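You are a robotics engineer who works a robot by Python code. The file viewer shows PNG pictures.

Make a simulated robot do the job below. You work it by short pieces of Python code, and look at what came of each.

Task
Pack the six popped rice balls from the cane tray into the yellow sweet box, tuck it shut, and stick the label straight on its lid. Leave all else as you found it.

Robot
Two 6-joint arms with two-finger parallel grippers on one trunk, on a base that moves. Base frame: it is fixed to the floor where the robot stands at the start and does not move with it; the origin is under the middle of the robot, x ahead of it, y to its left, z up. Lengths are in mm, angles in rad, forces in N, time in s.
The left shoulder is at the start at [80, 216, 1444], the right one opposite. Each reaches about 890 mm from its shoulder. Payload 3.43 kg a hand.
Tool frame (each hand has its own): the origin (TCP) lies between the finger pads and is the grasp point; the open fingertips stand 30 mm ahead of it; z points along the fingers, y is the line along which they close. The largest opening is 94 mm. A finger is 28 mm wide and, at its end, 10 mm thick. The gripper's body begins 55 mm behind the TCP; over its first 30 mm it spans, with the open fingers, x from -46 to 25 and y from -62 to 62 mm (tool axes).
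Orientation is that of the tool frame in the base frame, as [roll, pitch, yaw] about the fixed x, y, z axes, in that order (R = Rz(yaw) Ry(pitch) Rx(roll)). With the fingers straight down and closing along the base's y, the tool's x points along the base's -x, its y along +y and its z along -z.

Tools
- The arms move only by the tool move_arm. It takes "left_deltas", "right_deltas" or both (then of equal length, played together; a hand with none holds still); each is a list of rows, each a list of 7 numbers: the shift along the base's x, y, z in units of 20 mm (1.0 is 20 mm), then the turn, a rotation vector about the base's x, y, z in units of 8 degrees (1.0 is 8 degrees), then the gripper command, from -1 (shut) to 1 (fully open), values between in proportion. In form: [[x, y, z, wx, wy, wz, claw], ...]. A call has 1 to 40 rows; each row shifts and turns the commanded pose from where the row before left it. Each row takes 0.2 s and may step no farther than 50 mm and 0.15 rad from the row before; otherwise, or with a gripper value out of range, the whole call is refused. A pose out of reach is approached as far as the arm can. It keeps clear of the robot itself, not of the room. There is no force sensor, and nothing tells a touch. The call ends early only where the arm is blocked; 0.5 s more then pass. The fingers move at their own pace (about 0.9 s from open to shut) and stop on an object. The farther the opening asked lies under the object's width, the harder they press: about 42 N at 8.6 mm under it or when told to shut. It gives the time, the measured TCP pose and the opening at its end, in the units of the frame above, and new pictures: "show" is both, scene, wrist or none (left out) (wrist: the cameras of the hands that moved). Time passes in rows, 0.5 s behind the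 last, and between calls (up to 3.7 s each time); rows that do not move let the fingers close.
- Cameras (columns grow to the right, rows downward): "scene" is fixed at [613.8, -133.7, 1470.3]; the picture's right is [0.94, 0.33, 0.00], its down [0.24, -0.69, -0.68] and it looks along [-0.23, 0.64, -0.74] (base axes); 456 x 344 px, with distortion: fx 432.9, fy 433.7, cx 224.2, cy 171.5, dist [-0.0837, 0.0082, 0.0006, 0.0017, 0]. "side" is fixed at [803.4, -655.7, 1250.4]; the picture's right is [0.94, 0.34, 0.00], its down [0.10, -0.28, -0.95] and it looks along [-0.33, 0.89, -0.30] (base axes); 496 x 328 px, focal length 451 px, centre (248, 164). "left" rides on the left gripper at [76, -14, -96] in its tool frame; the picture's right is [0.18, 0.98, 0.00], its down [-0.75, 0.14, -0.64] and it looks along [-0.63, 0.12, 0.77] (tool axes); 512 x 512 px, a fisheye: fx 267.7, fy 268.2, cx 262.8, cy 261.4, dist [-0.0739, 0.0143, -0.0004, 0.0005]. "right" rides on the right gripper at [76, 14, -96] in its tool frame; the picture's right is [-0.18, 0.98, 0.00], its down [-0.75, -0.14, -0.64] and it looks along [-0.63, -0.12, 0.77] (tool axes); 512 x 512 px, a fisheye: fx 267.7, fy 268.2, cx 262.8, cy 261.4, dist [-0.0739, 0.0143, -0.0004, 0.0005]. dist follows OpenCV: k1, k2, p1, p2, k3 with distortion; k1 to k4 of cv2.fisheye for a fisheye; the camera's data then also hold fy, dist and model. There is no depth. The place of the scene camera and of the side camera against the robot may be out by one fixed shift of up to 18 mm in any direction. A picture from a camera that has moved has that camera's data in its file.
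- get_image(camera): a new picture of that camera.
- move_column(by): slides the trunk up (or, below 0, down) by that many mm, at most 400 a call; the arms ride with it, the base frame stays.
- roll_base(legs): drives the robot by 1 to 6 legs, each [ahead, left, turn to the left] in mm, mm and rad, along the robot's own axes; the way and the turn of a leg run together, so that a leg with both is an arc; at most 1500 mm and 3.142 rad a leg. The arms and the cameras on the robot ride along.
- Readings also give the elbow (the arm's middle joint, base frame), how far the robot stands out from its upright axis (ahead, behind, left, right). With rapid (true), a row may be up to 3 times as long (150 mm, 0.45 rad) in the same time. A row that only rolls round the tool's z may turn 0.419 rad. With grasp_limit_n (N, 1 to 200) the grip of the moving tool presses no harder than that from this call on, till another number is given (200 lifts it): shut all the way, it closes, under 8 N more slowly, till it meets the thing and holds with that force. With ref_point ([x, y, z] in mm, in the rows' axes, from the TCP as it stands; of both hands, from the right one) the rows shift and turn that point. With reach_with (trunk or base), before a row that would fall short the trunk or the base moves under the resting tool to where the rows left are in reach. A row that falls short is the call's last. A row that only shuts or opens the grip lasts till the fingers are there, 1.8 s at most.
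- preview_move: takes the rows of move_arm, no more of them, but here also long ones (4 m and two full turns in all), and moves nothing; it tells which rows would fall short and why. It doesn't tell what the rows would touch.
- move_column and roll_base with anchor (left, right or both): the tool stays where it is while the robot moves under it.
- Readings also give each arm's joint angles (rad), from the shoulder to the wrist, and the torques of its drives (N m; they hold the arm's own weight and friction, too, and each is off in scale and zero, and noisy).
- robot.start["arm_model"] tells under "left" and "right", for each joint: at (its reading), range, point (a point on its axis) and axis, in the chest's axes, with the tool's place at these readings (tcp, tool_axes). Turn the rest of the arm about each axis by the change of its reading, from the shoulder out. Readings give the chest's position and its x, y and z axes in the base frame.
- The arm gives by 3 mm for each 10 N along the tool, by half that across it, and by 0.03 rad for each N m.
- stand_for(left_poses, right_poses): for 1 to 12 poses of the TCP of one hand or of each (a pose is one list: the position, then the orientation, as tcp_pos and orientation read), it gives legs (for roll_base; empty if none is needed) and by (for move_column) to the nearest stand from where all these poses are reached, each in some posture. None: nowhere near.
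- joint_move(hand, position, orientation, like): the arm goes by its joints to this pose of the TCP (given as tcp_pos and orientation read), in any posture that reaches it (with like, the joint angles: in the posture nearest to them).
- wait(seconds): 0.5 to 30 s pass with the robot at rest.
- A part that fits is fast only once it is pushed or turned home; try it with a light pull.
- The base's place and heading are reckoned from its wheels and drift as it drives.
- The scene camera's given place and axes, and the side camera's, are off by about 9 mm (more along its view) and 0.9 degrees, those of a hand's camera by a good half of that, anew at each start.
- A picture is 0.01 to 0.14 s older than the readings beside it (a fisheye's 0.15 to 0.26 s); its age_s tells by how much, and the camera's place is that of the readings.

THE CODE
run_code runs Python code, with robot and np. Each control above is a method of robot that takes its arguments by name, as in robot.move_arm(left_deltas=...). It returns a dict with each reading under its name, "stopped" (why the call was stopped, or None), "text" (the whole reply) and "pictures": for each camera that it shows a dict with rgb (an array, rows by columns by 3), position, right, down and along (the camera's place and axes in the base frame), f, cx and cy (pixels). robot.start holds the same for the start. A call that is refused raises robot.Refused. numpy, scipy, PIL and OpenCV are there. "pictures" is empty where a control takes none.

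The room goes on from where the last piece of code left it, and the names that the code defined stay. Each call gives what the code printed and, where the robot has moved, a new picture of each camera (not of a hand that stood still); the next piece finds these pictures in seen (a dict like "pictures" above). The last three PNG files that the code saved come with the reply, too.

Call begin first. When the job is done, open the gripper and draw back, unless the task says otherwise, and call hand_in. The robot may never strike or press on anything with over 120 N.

Request:
begin()

```text
The code runs in /workdir/runs/start0.
clock: 0.0
left_tcp_pos: [365.2, 415.7, 958.3]
left_orientation: [-3.141, 0.001, 3.141]
left_gripper_width: 93.8
left_joint angles: [0.611, 0.007, 0.0, 1.943, 0.0, -1.948, -0.611]
left_joint torques: [-0.5, 8.4, 0.32, 6.74, 0.0, -0.06, -0.1]
left_elbow: [112.6, 237.4, 1081.5]
right_tcp_pos: [458.3, 41.2, 890.5]
right_orientation: [3.14, -0.001, -3.14]
right_gripper_width: 94.2
right_joint angles: [-0.599, 0.288, 0.0, 1.367, 0.0, -1.655, 0.599]
right_joint torques: [-0.51, 11.18, -0.83, 4.91, -0.07, -0.13, -0.03]
right_elbow: [196.6, -138.4, 1105.3]
trunk travel left (down, up): [-775.0, 65.0]
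robot x, y, heading: [1.2, 4.9, 0.002]
stands out: [512.0, 332.0, 477.0, 313.0]
chest position: [-0.3, 0.4, 1442.4]
chest axes: [[1.0, 0.0, -0.0002], [0.0, 1.0, -0.0001], [0.0002, 0.0001, 1.0]]
at 0 s; pictures: scene, right, left, side
```

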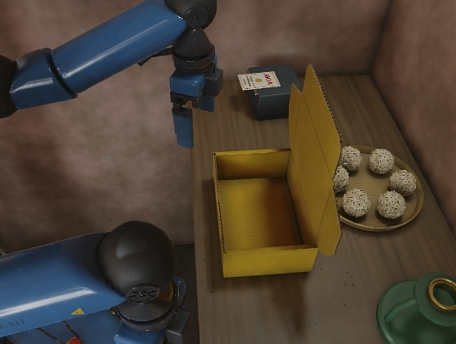

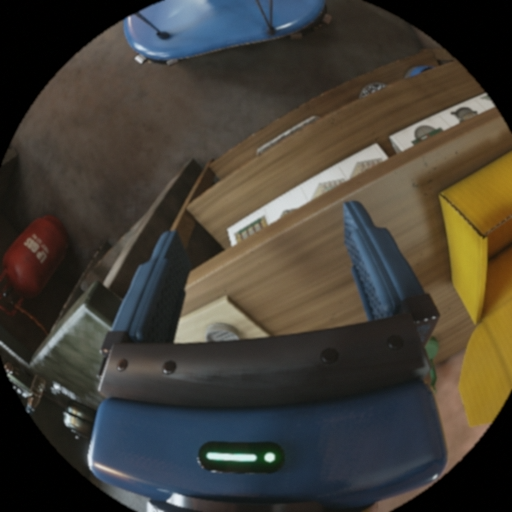

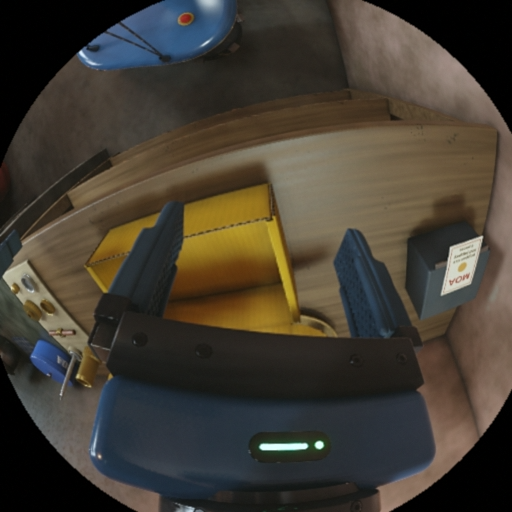

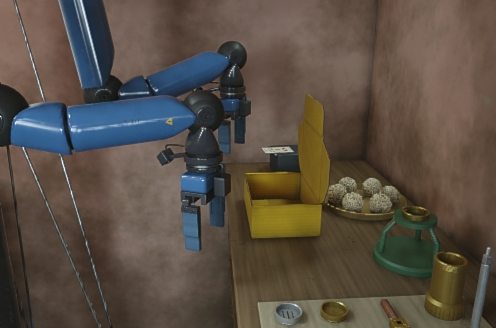

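```python
import cv2, json
from PIL import Image
st=robot.start
print(st.keys())
for k,v in st['pictures'].items():
    print(k,{a:(np.round(b,4).tolist() if not isinstance(b,str) else b) for a,b in v.items() if a!='rgb'})
print(st['arm_model'])
def up(img,name,s=3,box=None):
    if box is not None:
        img=img[box[1]:box[3],box[0]:box[2]]
    Image.fromarray(cv2.resize(img,None,fx=s,fy=s,interpolation=cv2.INTER_CUBIC)).save(name)
up(st['pictures']['scene']['rgb'],'a.png',4,(170,40,456,320))
up(st['pictures']['side']['rgb'],'b.png',4,(200,70,496,328))
up(st['pictures']['left']['rgb'],'c.png',2)
```

```text
dict_keys(['stopped', 'text', 'clock', 'left_tcp_pos', 'left_orientation', 'left_gripper_width', 'left_joint angles', 'left_joint torques', 'left_elbow', 'right_tcp_pos', 'right_orientation', 'right_gripper_width', 'right_joint angles', 'right_joint torques', 'right_elbow', 'trunk travel left (down, up)', 'robot x, y, heading', 'stands out', 'chest position', 'chest axes', 'pictures', 'arm_model'])
scene {'position': [613.8, -133.7, 1470.3], 'right': [0.9431, 0.3326, 0.0], 'down': [0.2449, -0.6944, -0.6767], 'along': [-0.2251, 0.6382, -0.7363], 'f': 432.9, 'cx': 224.2, 'cy': 171.5, 'fy': 433.7, 'dist': [-0.0837, 0.0082, 0.0006, 0.0017, 0.0], 'model': 'radial', 'age_s': 0.101}
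right {'position': [383.2, 57.3, 987.8], 'right': [0.1837, 0.983, 0.0003], 'down': [0.7529, -0.1409, 0.6429], 'along': [0.6319, -0.1178, -0.766], 'f': 267.7, 'cx': 262.8, 'cy': 261.4, 'fy': 268.2, 'dist': [-0.0739, 0.0143, -0.0004, 0.0005], 'model': 'fisheye', 'age_s': 0.224}
left {'position': [289.8, 399.8, 1054.5], 'right': [-0.1829, 0.9831, 0.0008], 'down': [0.7536, 0.1397, 0.6423], 'along': [0.6314, 0.1182, -0.7665], 'f': 267.7, 'cx': 262.8, 'cy': 261.4, 'fy': 268.2, 'dist': [-0.0739, 0.0143, -0.0004, 0.0005], 'model': 'fisheye', 'age_s': 0.165}
side {'position': [803.4, -655.7, 1250.4], 'right': [0.939, 0.3438, 0.0], 'down': [0.1043, -0.2848, -0.9529], 'along': [-0.3276, 0.8948, -0.3033], 'f': 450.6, 'cx': 248.0, 'cy': 164.0, 'age_s': 0.051}
{'left': {'at': [0.61087, 0.00628, 0.0, 1.94168, 0.0, -1.94796, -0.61087], 'range': [[-1.8675, 1.8675], [-1.15192, 2.16421], [0.0, 0.0], [0.03491, 2.56563], [-2.86234, 2.86234], [-2.00713, 2.00713], [-3.00197, 3.00197]], 'point': [[79.7, 215.5, 102.1], [79.7, 215.5, 0.2], [80.3, 215.9, -108.5], [112.0, 238.1, -361.9], [200.5, 300.1, -358.9], [365.0, 415.2, -279.3], [365.0, 415.2, -349.3]], 'axis': [[-0.0002, -0.0001, 1.0], [0.5736, -0.8191, 0.0], [0.0, 0.0, 0.0], [0.5736, -0.8191, 0.0], [-0.7615, -0.5333, -0.3685], [0.5736, -0.8191, 0.0], [-0.0001, -0.0001, 1.0]], 'slides': [False, False, False, False, False, False, False], 'tcp': [365.0, 415.3, -484.3], 'tool_axes': [[-1.0, 0.0, -0.0001], [0.0, 1.0, 0.0001], [0.0001, 0.0001, -1.0]]}, 'right': {'at': [-0.59795, 0.2878, 0.0, 1.36747, 0.0, -1.6551, 0.59795], 'range': [[-1.8675, 1.8675], [-1.15192, 2.16421], [0.0, 0.0], [0.03491, 2.56563], [-2.86234, 2.86234], [-2.00713, 2.00713], [-3.00197, 3.00197]], 'point': [[79.7, -215.8, 102.1], [79.7, -215.8, 0.2], [105.3, -198.4, -104.0], [194.1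, -137.8, -336.8], [280.4, -79.1, -365.1], [458.3, 42.0, -346.8], [458.3, 42.1, -416.8]], 'axis': [[0.0002, 0.0001, -1.0], [0.5629, -0.8265, 0.0], [0.0, 0.0, 0.0], [0.5629, -0.8265, 0.0], [0.8235, 0.5609, 0.0845], [0.5629, -0.8265, 0.0001], [0.0003, 0.0001, -1.0]], 'slides': [False, False, False, False, False, False, False], 'tcp': [458.3, 42.1, -551.8], 'tool_axes': [[-1.0, 0.0, -0.0003], [0.0, 1.0, 0.0001], [0.0003, 0.0001, -1.0]]}}
at 0 s; pictures: a.png, b.png, c.png
```

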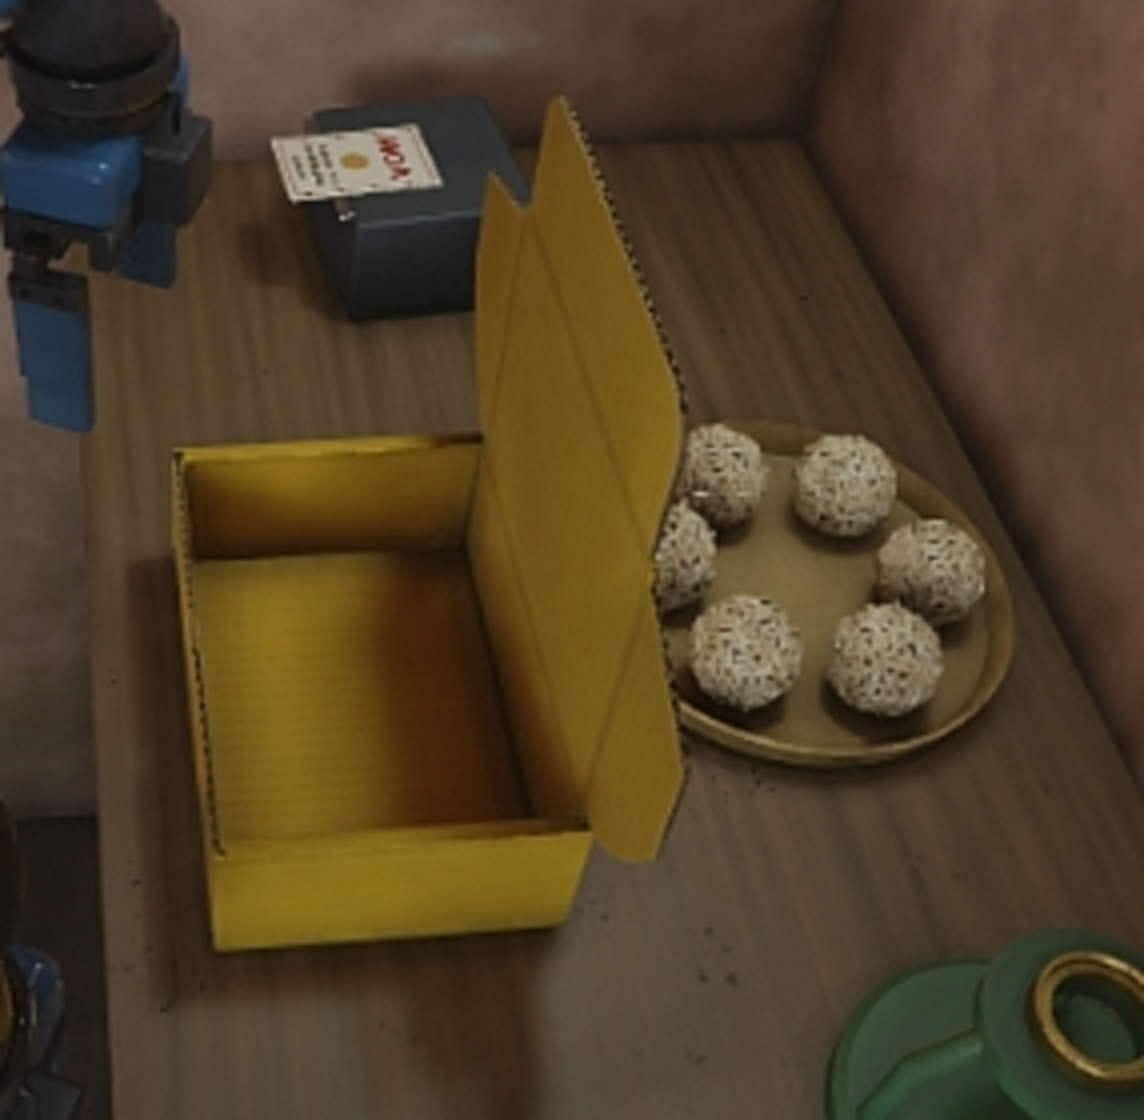

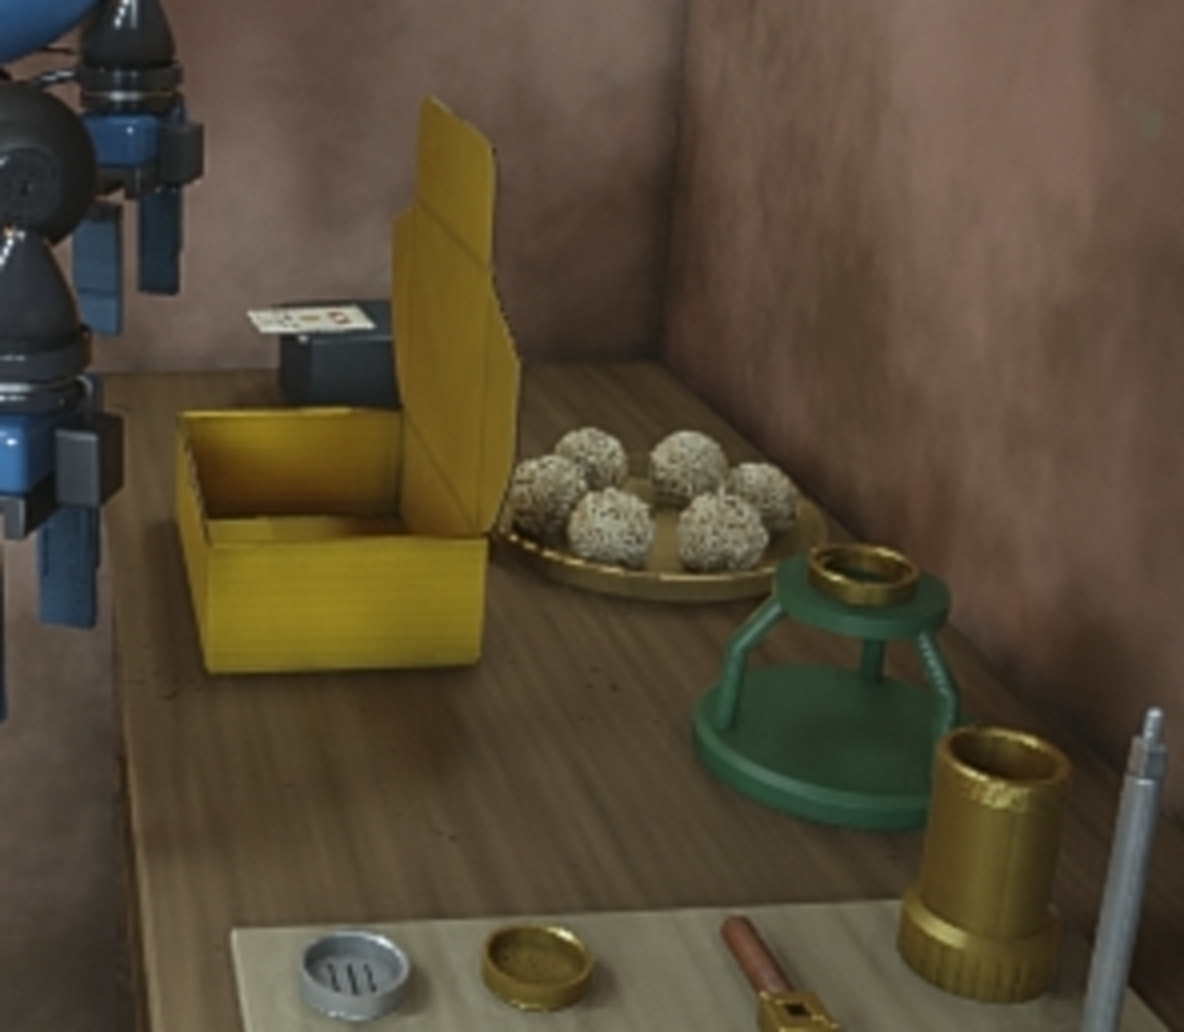

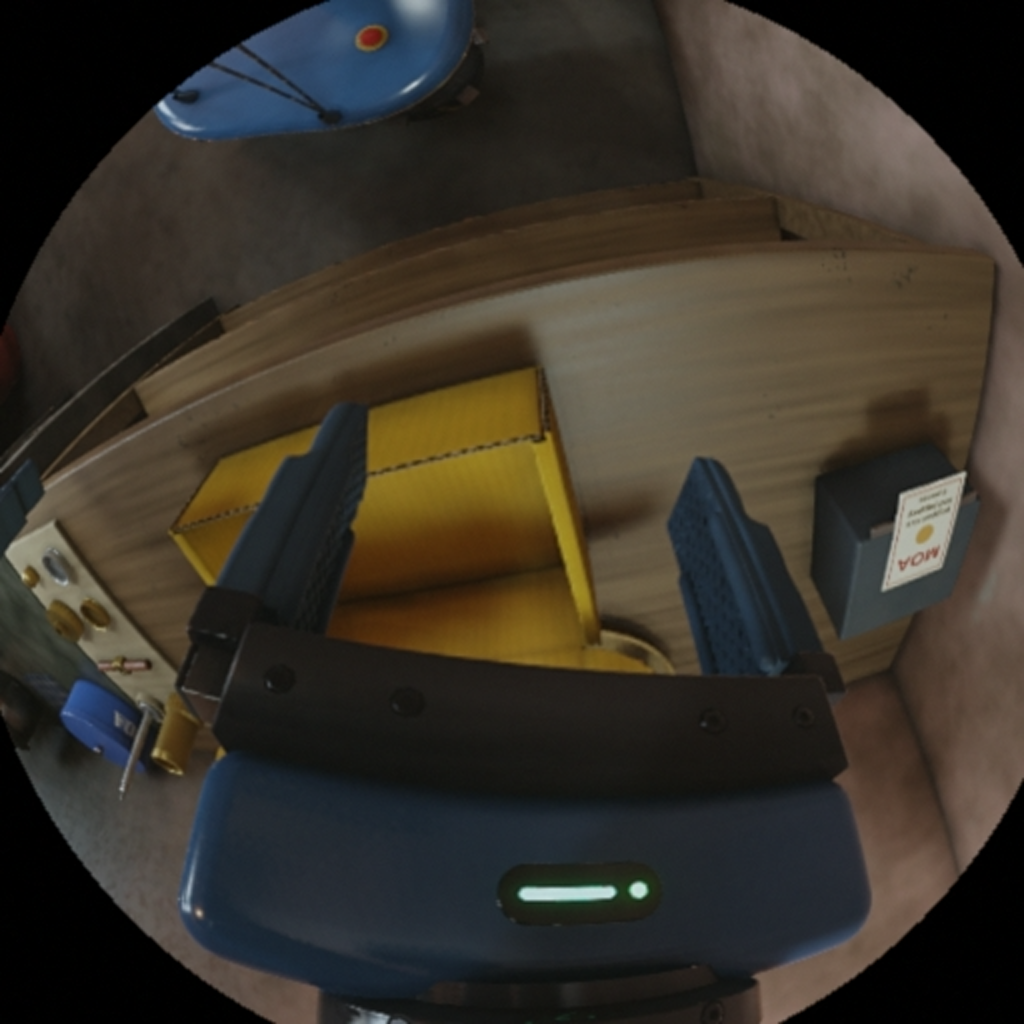

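```python
from scipy.spatial.transform import Rotation as Rot
from scipy.optimize import least_squares
def cam_R(c): return np.array([c['right'],c['down'],c['along']],float)
def Kof(c): return np.array([[c['f'],0,c['cx']],[0,c.get('fy',c['f']),c['cy']],[0,0,1.]])
def ray(c,uv):
    p=np.array([[uv]],float); K=Kof(c); m=c.get('model')
    if m=='fisheye':
        x=(uv[0]-c['cx'])/c['f']; y=(uv[1]-c['cy'])/c['fy']; td=np.hypot(x,y); k=c['dist']; t=td
        for _ in range(20):
            f=t*(1+k[0]*t**2+k[1]*t**4+k[2]*t**6+k[3]*t**8)-td
            t-=f/(1+3*k[0]*t**2+5*k[1]*t**4+7*k[2]*t**6+9*k[3]*t**8)
        d=np.array([x/max(td,1e-9)*np.sin(t),y/max(td,1e-9)*np.sin(t),np.cos(t)])
    else:
        q=cv2.undistortPoints(p,K,np.array(c.get('dist',[0,0,0,0,0]),float))[0,0]; d=np.array([q[0],q[1],1])
    d=cam_R(c).T@d
    return np.array(c['position'],float),d/np.linalg.norm(d)
def proj(c,P):
    P=np.atleast_2d(np.array(P,float)); q=(P-np.array(c['position']))@cam_R(c).T
    if c.get('model')=='fisheye':
        r=np.hypot(q[:,0],q[:,1]); t=np.arctan2(r,q[:,2]); k=c['dist']
        td=t*(1+k[0]*t**2+k[1]*t**4+k[2]*t**6+k[3]*t**8); s=td/np.maximum(r,1e-9)
        return np.stack([c['cx']+c['f']*q[:,0]*s,c['cy']+c['fy']*q[:,1]*s],1)
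    uv,_=cv2.projectPoints(q,np.zeros(3),np.zeros(3),Kof(c),np.array(c.get('dist',[0,0,0,0,0]),float))
    return uv[:,0]
def tri(obs):
    A=np.zeros((3,3));b=np.zeros(3);L=[]
    for c,uv in obs:
        o,d=ray(c,uv);M=np.eye(3)-np.outer(d,d);A+=M;b+=M@o;L.append((o,M))
    P=np.linalg.solve(A,b)
    return P,[round(float(np.linalg.norm(M@(P-o))),1) for o,M in L]
def onz(c,uv,z):
    o,d=ray(c,uv);return o+d*(z-o[2])/d[2]
P0=st['pictures']
sc=lambda x,y:(170+(x+.5)/4-.5,40+(y+.5)/4-.5)
sd=lambda x,y:(200+(x+.5)/4-.5,70+(y+.5)/4-.5)
lf=lambda x,y:((x+.5)/2-.5,(y+.5)/2-.5)
S,D,L=P0['scene'],P0['side'],P0['left']
np.set_printoptions(precision=1,suppress=True)
pts={'top front right':[(S,sc(213,858)),(D,sd(207,543)),(L,lf(172,533))],
'top front left':[(S,sc(175,450)),(D,sd(180,413)),(L,lf(548,437))],
'top back right':[(S,sc(591,832)),(D,sd(489,538))],
'top back left':[(S,sc(481,436)),(D,sd(402,408))],
'bot front right':[(S,sc(217,950)),(D,sd(208,673)),(L,lf(220,459))],
'bot back right':[(S,sc(567,925)),(D,sd(480,663))],
'lid tip left':[(S,sc(560,96)),(D,sd(432,96))],
'lid crease left':[(S,sc(527,208)),(D,sd(415,200))],
'lid crease right':[(S,sc(652,555)),(D,sd(491,270))],
'label a':[(S,sc(271,138)),(D,sd(247,311)),(L,lf(966,472))],
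'label b':[(S,sc(291,202)),(D,sd(262,333)),(L,lf(900,492))],
'label c':[(S,sc(442,185)),(D,sd(375,328)),(L,lf(882,591))],
'label d':[(S,sc(416,125)),(D,sd(359,306)),(L,lf(943,568))],
'ball1':[(S,sc(746,652)),(D,sd(611,530))],
'ball2':[(S,sc(886,659)),(D,sd(722,533))],
'ball3':[(S,sc(932,571)),(D,sd(760,500))],
'ball4':[(S,sc(845,485)),(D,sd(688,467))],
'ball5':[(S,sc(718,475)),(D,sd(591,462))],
'ball6':[(S,sc(664,555)),(D,sd(548,494))],
}
for k,o in pts.items():
    print(k,*tri(o[:2]), tri(o) if len(o)>2 else '')
```

```text
top front right [486.7 225.7 854.7] [1.9, 1.9] (array([490. , 223.6, 859.1]), [4.3, 2.8, 5.3])
top front left [387.2 448.3 849.2] [1.9, 1.9] (array([395.9, 430. , 862.2]), [6.1, 5.9, 4.0])
top back right [632.4 291.7 852.3] [2.8, 2.8] 
top back left [530.6 508.8 850.1] [0.7, 0.7] 
bot front right [486.8 229.  772.3] [1.5, 1.5] (array([491.2, 222.3, 780.9]), [4.4, 4.1, 4.5])
bot back right [632.5 292.5 773.7] [1.2, 1.2] 
lid tip left [ 546.   487.6 1070.5] [2.4, 2.4] 
lid crease left [535.7 504.5 998.5] [0.3, 0.3] 
lid crease right [ 624.4  309.9 1004.5] [0.7, 0.7] 
label a [344.2 728.9 844.9] [0.0, 0.0] (array([358. , 690.9, 861.3]), [9.6, 5.1, 5.8])
label b [376.2 670.7 844.7] [0.3, 0.3] (array([387. , 639.2, 859.5]), [8.2, 4.9, 4.4])
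label c [456.8 718.8 843.8] [0.6, 0.6] (array([465.1, 685.9, 858.6]), [8.2, 4.8, 4.3])
label d [427.5 772.7 845.6] [1.9, 1.9] (array([436.4, 739.5, 859.2]), [8.6, 4.1, 4.8])
ball1 [684.3 454.4 801.6] [0.8, 0.8] 
ball2 [751.9 473.3 801.7] [1.3, 1.3] 
ball3 [770.7 541.4 801.5] [1.9, 1.9] 
ball4 [719.9 587.5 802.9] [1.0, 1.0] 
ball5 [653.7 571.  803.9] [1.6, 1.6] 
ball6 [634.9 505.5 801.2] [1.0, 1.0]
at 0 s; pictures: none, as the robot has not moved
```

```python
import time
G={'left':1.0,'right':1.0}
last=dict(st)
def Rof(o): return Rot.from_euler('xyz',o).as_matrix()
def eul(R): return Rot.from_matrix(R).as_euler('xyz').tolist()
def pose(h,r=None):
    r=r or last
    return np.array(r[h+'_tcp_pos'],float),Rof(r[h+'_orientation'])
def rv(v): return Rot.from_rotvec(v).as_matrix()
def Rz(a): return rv([0,0,a])
AM=st['arm_model']
def fk(h,q,chest=None):
    m=AM[h]; R=np.eye(3); t=np.zeros(3); pts=[]
    for i in range(7):
        p=np.array(m['point'][i]); a=np.array(m['axis'][i])
        pts.append(R@p+t)
        if np.linalg.norm(a)<.5: continue
        Ri=rv(a/np.linalg.norm(a)*(q[i]-m['at'][i]))
        t=t+R@(p-Ri@p); R=R@Ri
    tcp=R@np.array(m['tcp'])+t; Rt=R@np.array(m['tool_axes']).T
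    if chest is None: chest=(np.array(last['chest position']),np.array(last['chest axes']).T)
    c,C=chest
    return C@tcp+c,C@Rt,[C@p+c for p in pts]
def ik(h,p,R,q0=None,chest=None):
    q0=np.array(q0 if q0 is not None else last[h+'_joint angles'],float); idx=[0,1,3,4,5,6]
    rg=np.array(AM[h]['range'])[idx]
    def f(x):
        q=np.zeros(7);q[idx]=x; t,Rt,_=fk(h,q,chest)
        return np.r_[t-p,200*Rot.from_matrix(Rt@R.T).as_rotvec()]
    s=least_squares(f,np.clip(q0[idx],rg[:,0]+1e-3,rg[:,1]-1e-3),bounds=(rg[:,0],rg[:,1]))
    q=np.zeros(7);q[idx]=s.x
    return q,float(np.linalg.norm(s.fun))
def rows_to(p0,R0,p1,R1,g,step=25,astep=0.1,n=None):
    d=p1-p0; w=Rot.from_matrix(R1@R0.T).as_rotvec()
    if n is None: n=int(max(1,np.ceil(np.linalg.norm(d)/step),np.ceil(np.linalg.norm(w)/astep)))
    return [list(d/n/20)+list(w/n/np.radians(8))+[g] for _ in range(n)]
def brief(r):
    print('t',r['clock'],'stopped:',r['stopped'])
    for h in ('left','right'):
        print(' ',h,np.array(r[h+'_tcp_pos']),np.round(r[h+'_orientation'],3).tolist(),'w',r[h+'_gripper_width'],'q',np.round(r[h+'_joint angles'],2).tolist())
def upd(r):
    global last
    last={**last,**{k:v for k,v in r.items()}}
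    return r
for h in ('left','right'):
    print(fk(h,st[h+'_joint angles'])[0],[p.round() for p in fk(h,st[h+'_joint angles'])[2]])
Rr=P0['right']
print('red button',tri([(L,lf(371,38)),(S,(75,342))]))
print('knob',tri([(L,lf(329,116)),(Rr,(272,30))]),tri([(L,lf(186,96)),(Rr,(163,35))]))
for uv in [(200,140),(330,128),(420,95),(470,40),(160,110)]:
    print([onz(L,lf(*uv),z) for z in (100,200,300)])
for uv in [(993,257),(800,252),(560,285),(300,360),(100,450),(890,668),(700,178)]:
    print('table',onz(L,lf(*uv),780))
print(st['text'])
```

```text
[365.  416.  958.6] [array([  79.,  216., 1544.]), array([  79.,  216., 1443.]), array([  80.,  216., 1334.]), array([ 112.,  239., 1080.]), array([ 200.,  301., 1084.]), array([ 365.,  416., 1164.]), array([ 365.,  416., 1094.])]
[457.6  42.9 890.4] [array([  79., -215., 1545.]), array([  79., -215., 1443.]), array([ 105., -198., 1338.]), array([ 194., -137., 1106.]), array([ 280.,  -78., 1077.]), array([ 458.,   43., 1095.]), array([ 458.,   43., 1025.])]
red button (array([ 94.9, 147.9, 304.4]), [12.4, 12.4])
knob (array([237.3, 107. , 285.2]), [1.7, 1.7]) (array([ 164.9, -165.5,  283.1]), [2.0, 2.0])
[array([ 243.4, -248.4,  100. ]), array([ 248.2, -180.4,  200. ]), array([ 253.1, -112.5,  300. ])]
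[array([248. ,  41.7, 100. ]), array([252.4,  79.2, 200. ]), array([256.7, 116.7, 300. ])]
[array([179.7, 197.3, 100. ]), array([191.2, 218.5, 200. ]), array([202.8, 239.7, 300. ])]
[array([ 57. , 261.8, 100. ]), array([ 81.4, 276.2, 200. ]), array([105.8, 290.7, 300. ])]
[array([ 151.1, -370. ,  100. ]), array([ 165.7, -289.3,  200. ]), array([ 180.2, -208.7,  300. ])]
table [218.7 718.2 780. ]
table [294.5 556.2 780. ]
table [354.3 430.  780. ]
table [417.6 289.1 780. ]
table [502.9  90.6 780. ]
table [662.6 925.8 780. ]
table [274.9 487.2 780. ]
clock: 0.0
left_tcp_pos: [365.2, 415.7, 958.3]
left_orientation: [-3.141, 0.001, 3.141]
left_gripper_width: 93.8
left_joint angles: [0.611, 0.007, 0.0, 1.943, 0.0, -1.948, -0.611]
left_joint torques: [-0.5, 8.4, 0.32, 6.74, 0.0, -0.06, -0.1]
left_elbow: [112.6, 237.4, 1081.5]
right_tcp_pos: [458.3, 41.2, 890.5]
right_orientation: [3.14, -0.001, -3.14]
right_gripper_width: 94.2
right_joint angles: [-0.599, 0.288, 0.0, 1.367, 0.0, -1.655, 0.599]
right_joint torques: [-0.51, 11.18, -0.83, 4.91, -0.07, -0.13, -0.03]
right_elbow: [196.6, -138.4, 1105.3]
trunk travel left (down, up): [-775.0, 65.0]
robot x, y, heading: [1.2, 4.9, 0.002]
stands out: [512.0, 332.0, 477.0, 313.0]
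chest position: [-0.3, 0.4, 1442.4]
chest axes: [[1.0, 0.0, -0.0002], [0.0, 1.0, -0.0001], [0.0002, 0.0001, 1.0]]
at 0 s; pictures: none, as the robot has not moved
```

```python
RD=np.diag([-1.,1,-1])  # fingers down
def Ry(a): return rv([0,a,0])
def Rx(a): return rv([a,0,0])
VIEWS=[]
def keep(r,tag=''):
    for k,c in r['pictures'].items():
        c=dict(c); c['name']=k; c['tag']=tag; c['stand']=STAND
        if k in('left','right'): c['tcp']=pose(k,r) if k+'_tcp_pos' in r else pose(k)
        VIEWS.append(c)
STAND=0
keep(st,'start')
def move(left=None,right=None,step=25,astep=0.1,hold=0,show=None,gl=None,gr=None,n=None,**kw):
    """left/right: list of (pos,R) waypoints"""
    W={'left':left,'right':right}; out={}
    if gl is not None: G['left']=gl
    if gr is not None: G['right']=gr
    hs=[h for h in W if W[h] is not None]
    for h in hs:
        if isinstance(W[h],tuple): W[h]=[W[h]]
    cur={h:pose(h) for h in hs}; out={h:[] for h in hs}
    for i in range(len(W[hs[0]])):
        tg={h:(np.array(W[h][i][0],float) if W[h][i][0] is not None else cur[h][0],W[h][i][1] if W[h][i][1] is not None else cur[h][1]) for h in hs}
        m=n or max(len(rows_to(*cur[h],*tg[h],0,step,astep)) for h in hs)
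        for h in hs:
            out[h]+=rows_to(*cur[h],*tg[h],G[h],n=m); cur[h]=tg[h]
    for h in hs: out[h]+=[[0,0,0,0,0,0,G[h]]]*hold
    N=len(out[hs[0]])
    for s in range(0,N,40):
        a={h+'_deltas':[[float(x) for x in row] for row in out[h][s:s+40]] for h in hs}
        if show and s+40>=N: a['show']=show
        r=upd(robot.move_arm(**a,**kw))
        if r['stopped']: print('STOPPED',r['stopped']); break
    for h in hs:
        p,R=pose(h); e=p-cur[h][0]; ea=np.linalg.norm(Rot.from_matrix(R@cur[h][1].T).as_rotvec())
        if np.linalg.norm(e)>2.5 or ea>0.025: print('off target',h,e,round(ea,3))
    return r
Rt=Ry(-0.7)@RD
print(Rt[:,2])
print(ik('left',np.array([400,300,1180.]),Rt),ik('right',np.array([400,-200,1180.]),Rt))
r=move(left=[([365,416,1020],Ry(-0.2)@RD),([420,330,1180],Rt)],right=[([440,20,1020],Ry(-0.2)@RD),([420,-170,1180],Rt)],step=30)
brief(r); print(r['text'])
```

```text
[ 0.6  0.  -0.8]
(array([ 0.5,  0. ,  0. ,  2.6,  0.4, -2. , -0.2]), 31.08010817791355) (array([-0.1,  0. ,  0. ,  2.6, -0.1, -2. ,  0. ]), 46.268177505524775)
off target left [ -8.9   9.2 -17.8] 0.056
off target right [  2.2  35.7 -27.5] 0.087
t 3.5 stopped: None
  left [ 411.1  339.2 1162.2] [-3.139, 0.644, -3.141] w 93.8 q [0.53, 0.0, 0.0, 2.56, 0.34, -1.96, -0.31]
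  right [ 422.2 -134.3 1152.5] [-3.134, 0.613, -3.141] w 94.2 q [-0.35, -0.02, 0.0, 2.56, -0.22, -1.95, 0.21]
clock: 3.5
left_tcp_pos: [411.1, 339.2, 1162.2]
left_orientation: [-3.139, 0.644, -3.141]
left_gripper_width: 93.8
left_joint angles: [0.534, 0.0, 0.0, 2.56, 0.34, -1.965, -0.307]
left_joint torques: [-0.44, 6.4, 0.01, 5.15, 0.26, 0.74, -0.07]
left_elbow: [112.6, 236.0, 1081.5]
right_tcp_pos: [422.2, -134.3, 1152.5]
right_orientation: [-3.134, 0.613, -3.141]
right_gripper_width: 94.2
right_joint angles: [-0.349, -0.023, 0.0, 2.56, -0.216, -1.948, 0.206]
right_joint torques: [-0.67, 6.1, -0.83, 3.65, -0.2, 0.42, -0.01]
right_elbow: [105.8, -206.1, 1080.1]
right hand out of reach, approached as far as the arm can: row 13 (row 13: joint 3 at its end (1 is at the shoulder); short by 17.0 mm and 0.035 rad)
left joints allow a turn about the tool's z of: [2.618, -3.316]
right joints allow a turn about the tool's z of: [2.793, -3.142]
trunk travel left (down, up): [-775.0, 65.0]
robot x, y, heading: [1.2, 4.9, 0.002]
stands out: [452.0, 332.0, 400.0, 305.0]
chest position: [-0.6, 0.1, 1442.4]
chest axes: [[1.0, 0.0, 0.0], [0.0, 1.0, 0.0002], [0.0, -0.0002, 1.0]]
at 4 s; pictures: scene, right, left, side
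```

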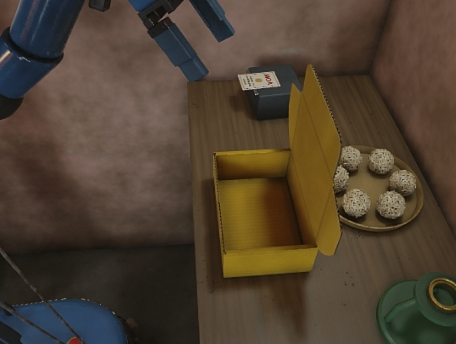

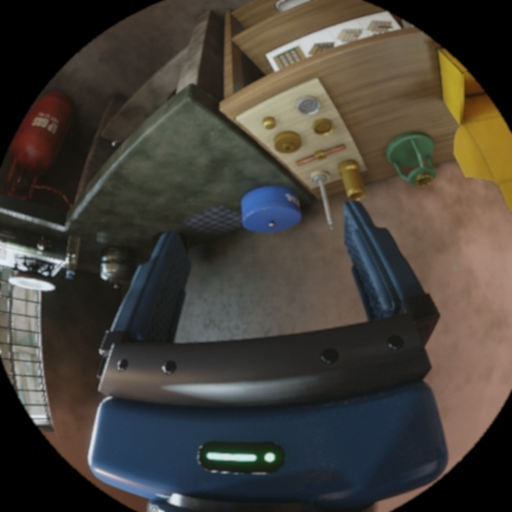

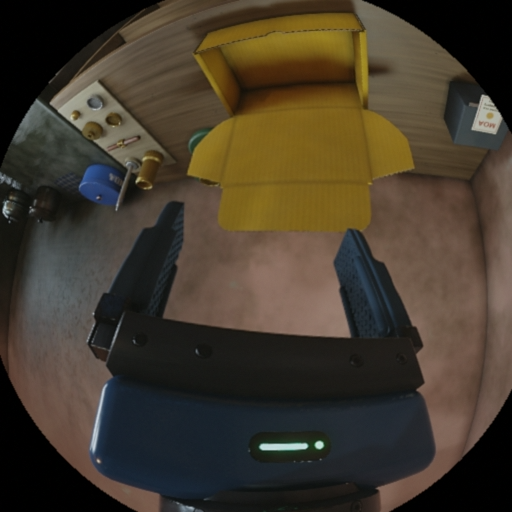

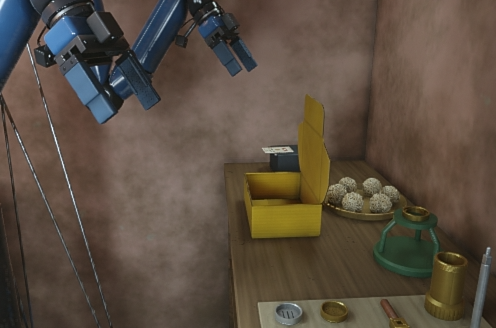

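```python
def keep_seen(tag):
    for k,c in seen.items():
        c=dict(c); c['name']=k; c['tag']=tag; c['stand']=STAND
        if k in('left','right'): c['tcp']=pose(k)
        VIEWS.append(c)
keep_seen('v1')
def gam(img,g=0.7): return (255*(img/255.)**g).astype(np.uint8)
up(gam(seen['left']['rgb']),'a.png',4,(170,0,512,250))
up(gam(seen['right']['rgb']),'b.png',2)
print({k:(np.array(v['position']),v['age_s']) for k,v in seen.items()})
```

```text
{'scene': (array([ 613.8, -133.7, 1470.3]), 0.045), 'right': (array([ 305.8, -120.1, 1187.5]), 0.236), 'left': (array([ 292.2,  323.5, 1192.5]), 0.176), 'side': (array([ 803.4, -655.7, 1250.4]), 0.062)}
at 4 s; pictures: a.png, b.png
```

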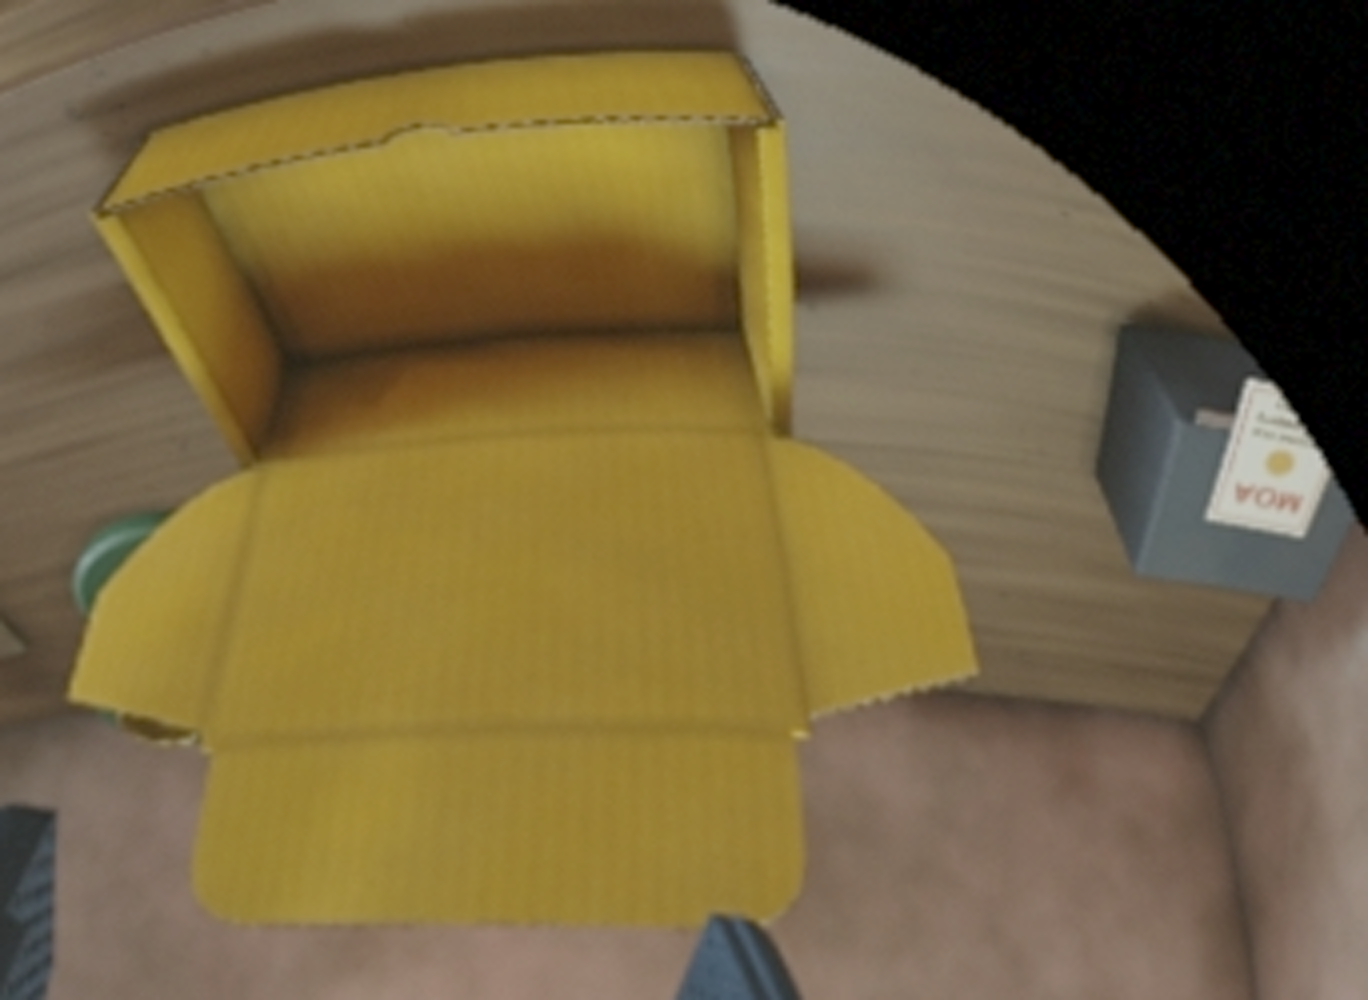

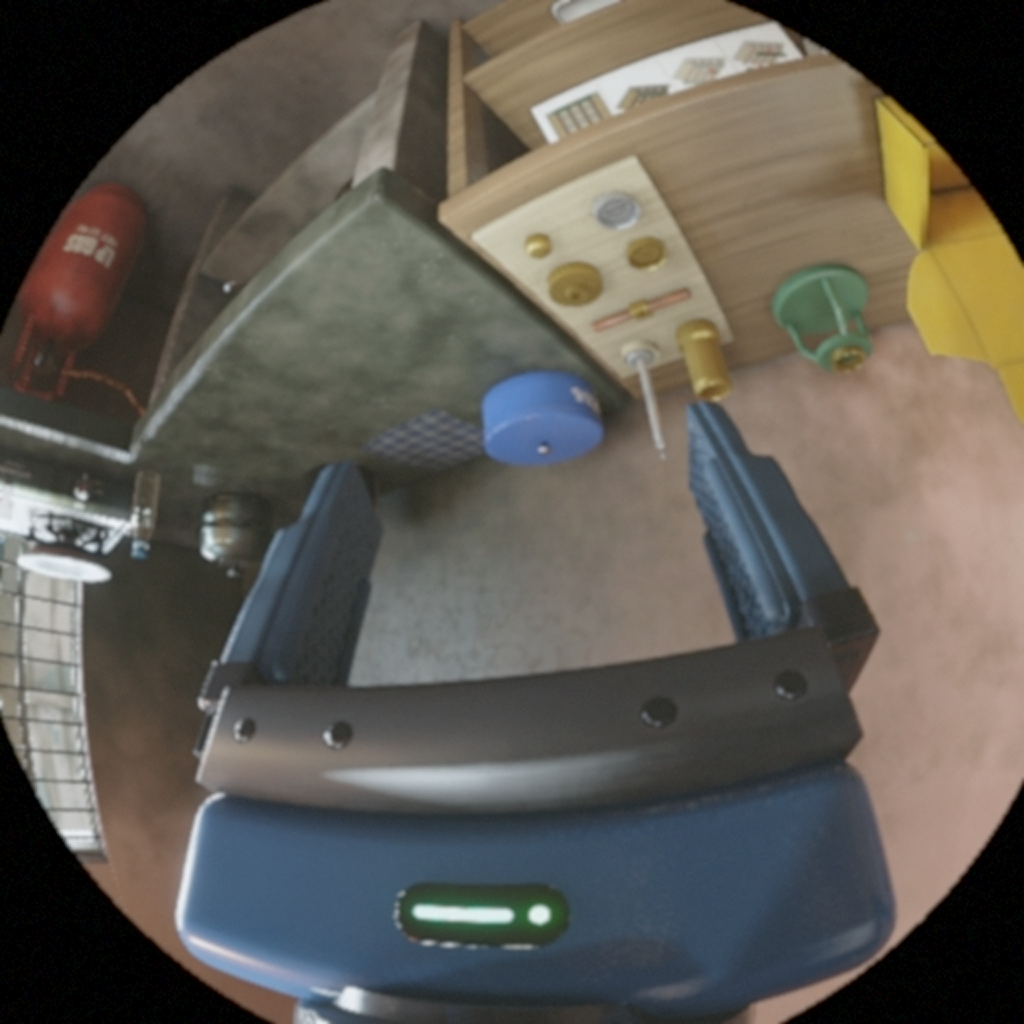

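```python
def chk(h,wps,q0=None,chest=None,n=6,verbose=True,start=None):
    p0,R0=start or pose(h); q=q0 if q0 is not None else last[h+'_joint angles']; worst=0; Q=[]
    for p,R in wps:
        p=np.array(p,float) if p is not None else p0; R=R if R is not None else R0
        w=Rot.from_matrix(R@R0.T).as_rotvec()
        for s in np.linspace(0,1,n+1)[1:]:
            q,e=ik(h,p0+(p-p0)*s,rv(w*s)@R0,q,chest); worst=max(worst,e); Q.append(q)
        p0,R0=p,R
        if verbose: print(h,p,np.round(q,2).tolist(),round(e,1))
    return worst,Q
Rt=Ry(-0.55)@RD
print(chk('left',[([440,170,1100],Rt)])[0],chk('right',[([440,-170,1100],Rt)])[0])
r=move(left=([440,170,1100],Rt),right=([440,-170,1100],Rt))
brief(r)
r=upd(robot.get_image(camera='left')); keep(r,'v2')
r=upd(robot.get_image(camera='right')); keep(r,'v2')
print(r.keys())
```

```text
left [ 440.  170. 1100.] [-0.18, -0.09, 0.0, 2.43, -0.09, -1.8, 0.13] 0.0
right [ 440. -170. 1100.] [-0.18, -0.09, 0.0, 2.44, -0.1, -1.8, 0.13] 0.0
0.03919200744367215 2.8755793057215003e-13
off target right [ 2.4 -1.4 -0.7] 0.006
t 6.0 stopped: None
  left [ 442.1  170.3 1099.3] [3.132, 0.55, -3.14] w 93.8 q [-0.18, -0.08, 0.0, 2.43, -0.11, -1.8, 0.13]
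  right [ 442.4 -171.4 1099.3] [3.135, 0.553, 3.137] w 94.2 q [-0.17, -0.09, 0.0, 2.43, -0.09, -1.8, 0.13]
dict_keys(['stopped', 'text', 'taken', 'pictures'])
at 6 s; pictures: scene, right, left, side
```

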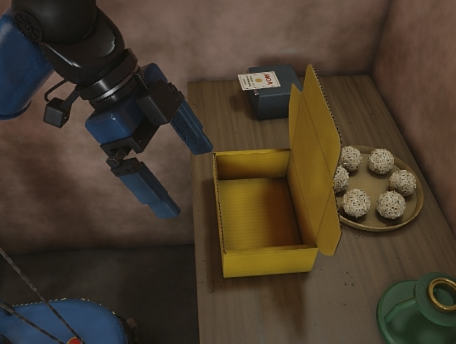

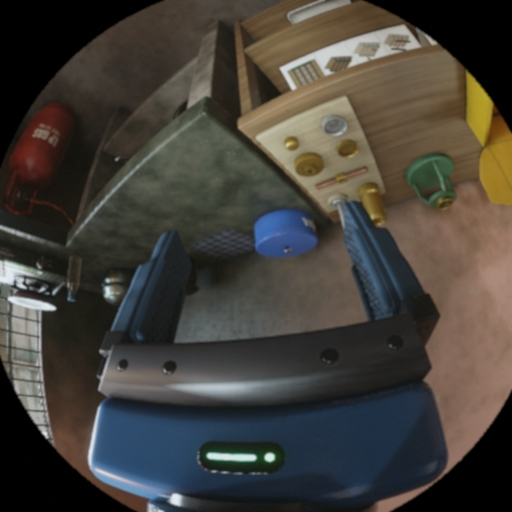

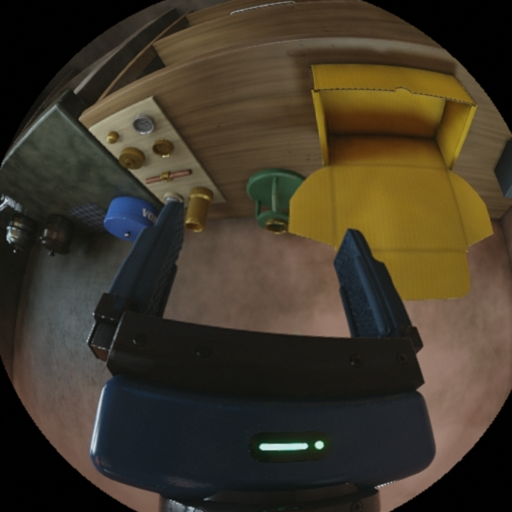

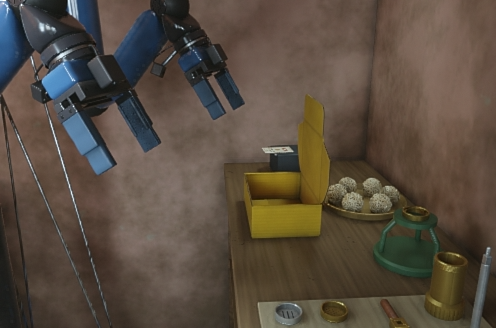

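```python
def view(name,tag): return [v for v in VIEWS if v['name']==name and v['tag']==tag][-1]
L0,L1,L2=view('left','start'),view('left','v1'),view('left','v2')
l1=lambda x,y:(170+(x+.5)/4-.5,(y+.5)/4-.5)
TH=0.415
def uv(P): return Rz(-TH)@np.array(P,float)
for k,o in {'corner':[(L0,lf(890,668)),(L1,l1(1203,722)),(S,sc(803,140))],
 'tfl':[(L0,lf(548,437)),(L1,l1(781,119)),(L2,(475,104))],
 'tfr':[(L0,lf(172,533)),(L1,l1(94,213)),(L2,(311,91))],
 'bfl':[(L0,lf(541,366)),(L1,l1(741,56)),(L2,(453,73))],
 'bfr':[(L0,lf(220,459)),(L1,l1(155,133)),(L2,(312,66))],
 'flapL tip':[(L1,l1(979,673)),(L2,(491,232)),(S,sc(492,171))],
 'flapR tip':[(L1,l1(68,697)),(L2,(289,231)),(S,sc(686,770))],
 }.items():
    P,e=tri(o); print(k,P,uv(P),e)
for p in [(993,257),(800,252),(560,285),(300,360),(100,450),(985,380),(960,520),(890,668)]:
    print('table',uv(onz(L0,lf(*p),780)))
up(gam(L2['rgb']),'a.png',4,(250,30,512,320))
```

```text
corner [663.6 928.1 783.3] [981.5 581.8 783.3] [4.1, 1.8, 5.0]
tfl [403.3 430.2 856.3] [542.5 231.  856.3] [0.8, 0.8, 0.0]
tfr [502.5 217.3 854.2] [547.5  -3.8 854.2] [1.5, 2.6, 1.6]
bfl [403.3 429.4 777.2] [542.2 230.3 777.2] [0.9, 2.4, 3.2]
bfr [498.2 220.8 782.3] [544.9   1.2 782.3] [2.2, 2.4, 2.1]
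flapL tip [514.5 536.4 983.6] [687.  283.4 983.6] [0.7, 6.6, 6.7]
flapR tip [651.5 232.3 983.9] [689.8 -50.1 983.9] [0.7, 2.0, 2.6]
table [489.7 569.  780. ]
table [493.8 390.2 780. ]
table [497.6 250.6 780. ]
table [498.7  96.2 780. ]
table [ 496.7 -119.9  780. ]
table [591.4 575.  780. ]
table [739.4 591.4 780. ]
table [979.6 580.1 780. ]
at 6 s; pictures: a.png
```

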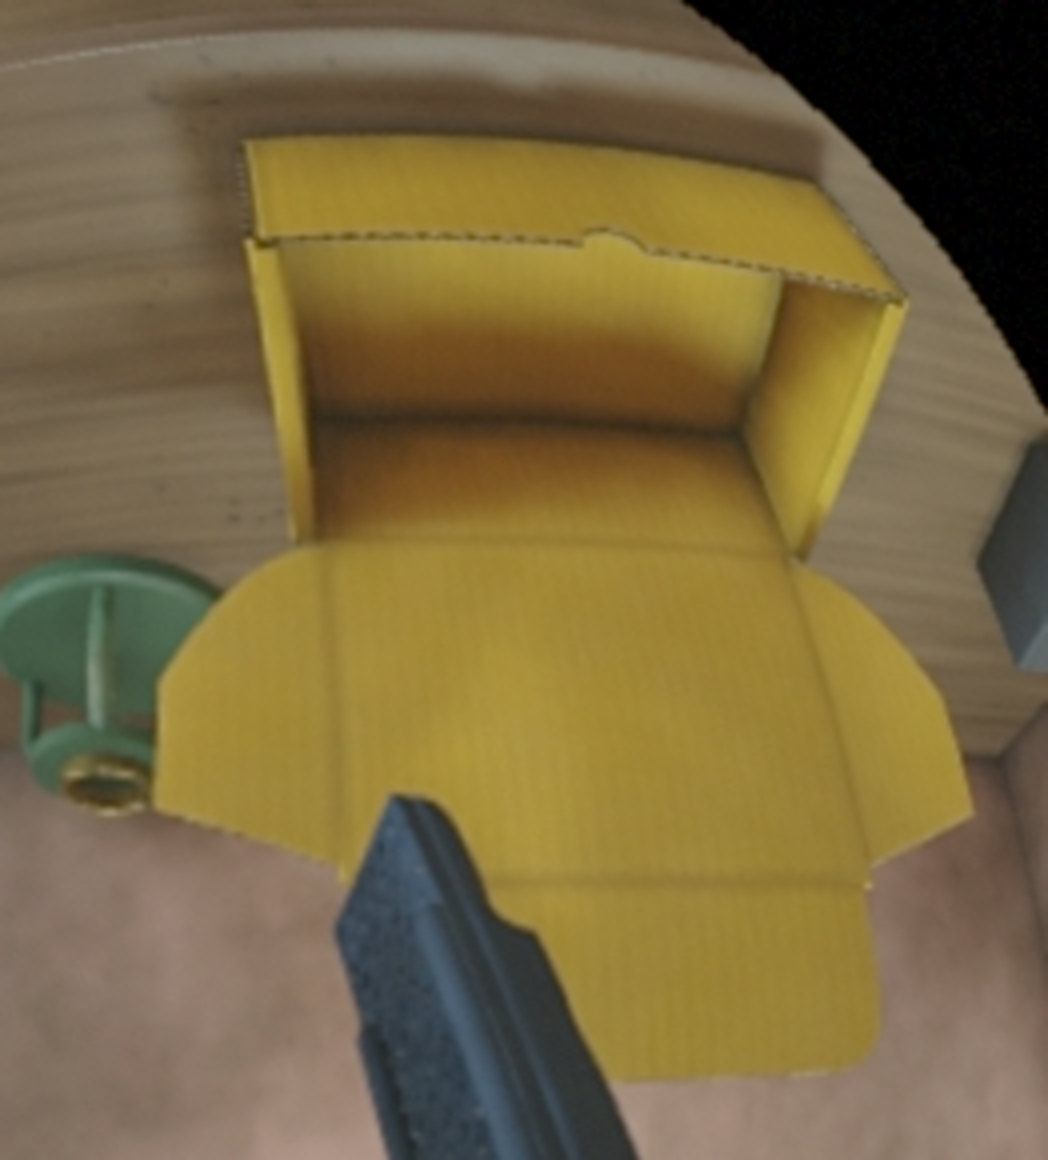

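```python
for p in [(660,10),(680,100),(695,175),(600,196),(400,245),(222,312)]:
    print(uv(onz(L0,lf(*p),0)))
print(last['stands out'],last['robot x, y, heading'])
```

```text
[115.  583.2   0. ]
[333.4 572.5   0. ]
[502.4 570.    0. ]
[526.5 371.5   0. ]
[531.2 -31.1   0. ]
[ 516.1 -484.1    0. ]
[470.0, 332.0, 304.0, 305.0] [1.2, 4.9, 0.002]
at 6 s; pictures: none, as the robot has not moved
```

```python
r=upd(robot.roll_base(legs=[[0,0,TH-0.002],[180,220,0]]))
print(r['text'])
STAND=1
print(uv(last['chest position']),uv(last['left_tcp_pos']),uv(last['right_tcp_pos']))
```

```text
clock: 9.8
left_tcp_pos: [407.4, 619.0, 1099.7]
left_orientation: [3.133, 0.548, -2.713]
left_gripper_width: 93.8
left_joint angles: [-0.182, -0.082, 0.0, 2.428, -0.106, -1.803, 0.131]
left_joint torques: [-0.1, 6.22, 0.17, 6.02, -0.01, 0.55, -0.04]
left_elbow: [67.0, 512.4, 1077.5]
right_tcp_pos: [549.3, 307.4, 1099.4]
right_orientation: [3.137, 0.552, -2.715]
right_gripper_width: 94.2
right_joint angles: [-0.168, -0.087, 0.0, 2.433, -0.086, -1.796, 0.126]
right_joint torques: [-0.78, 5.93, -0.81, 4.39, -0.25, 0.31, -0.02]
right_elbow: [240.8, 121.0, 1079.1]
trunk travel left (down, up): [-775.0, 65.0]
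robot x, y, heading: [76.1, 279.1, 0.429]
stands out: [472.0, 389.0, 373.0, 373.0]
chest position: [77.2, 280.6, 1443.3]
chest axes: [[0.9101, 0.4144, -0.0011], [-0.4144, 0.9101, -0.0011], [0.0006, 0.0015, 1.0]]
[ 183.8  225.7 1443.3] [ 622.4  402.2 1099.7] [ 626.6   59.8 1099.4]
at 10 s; pictures: scene, right, left, side
```

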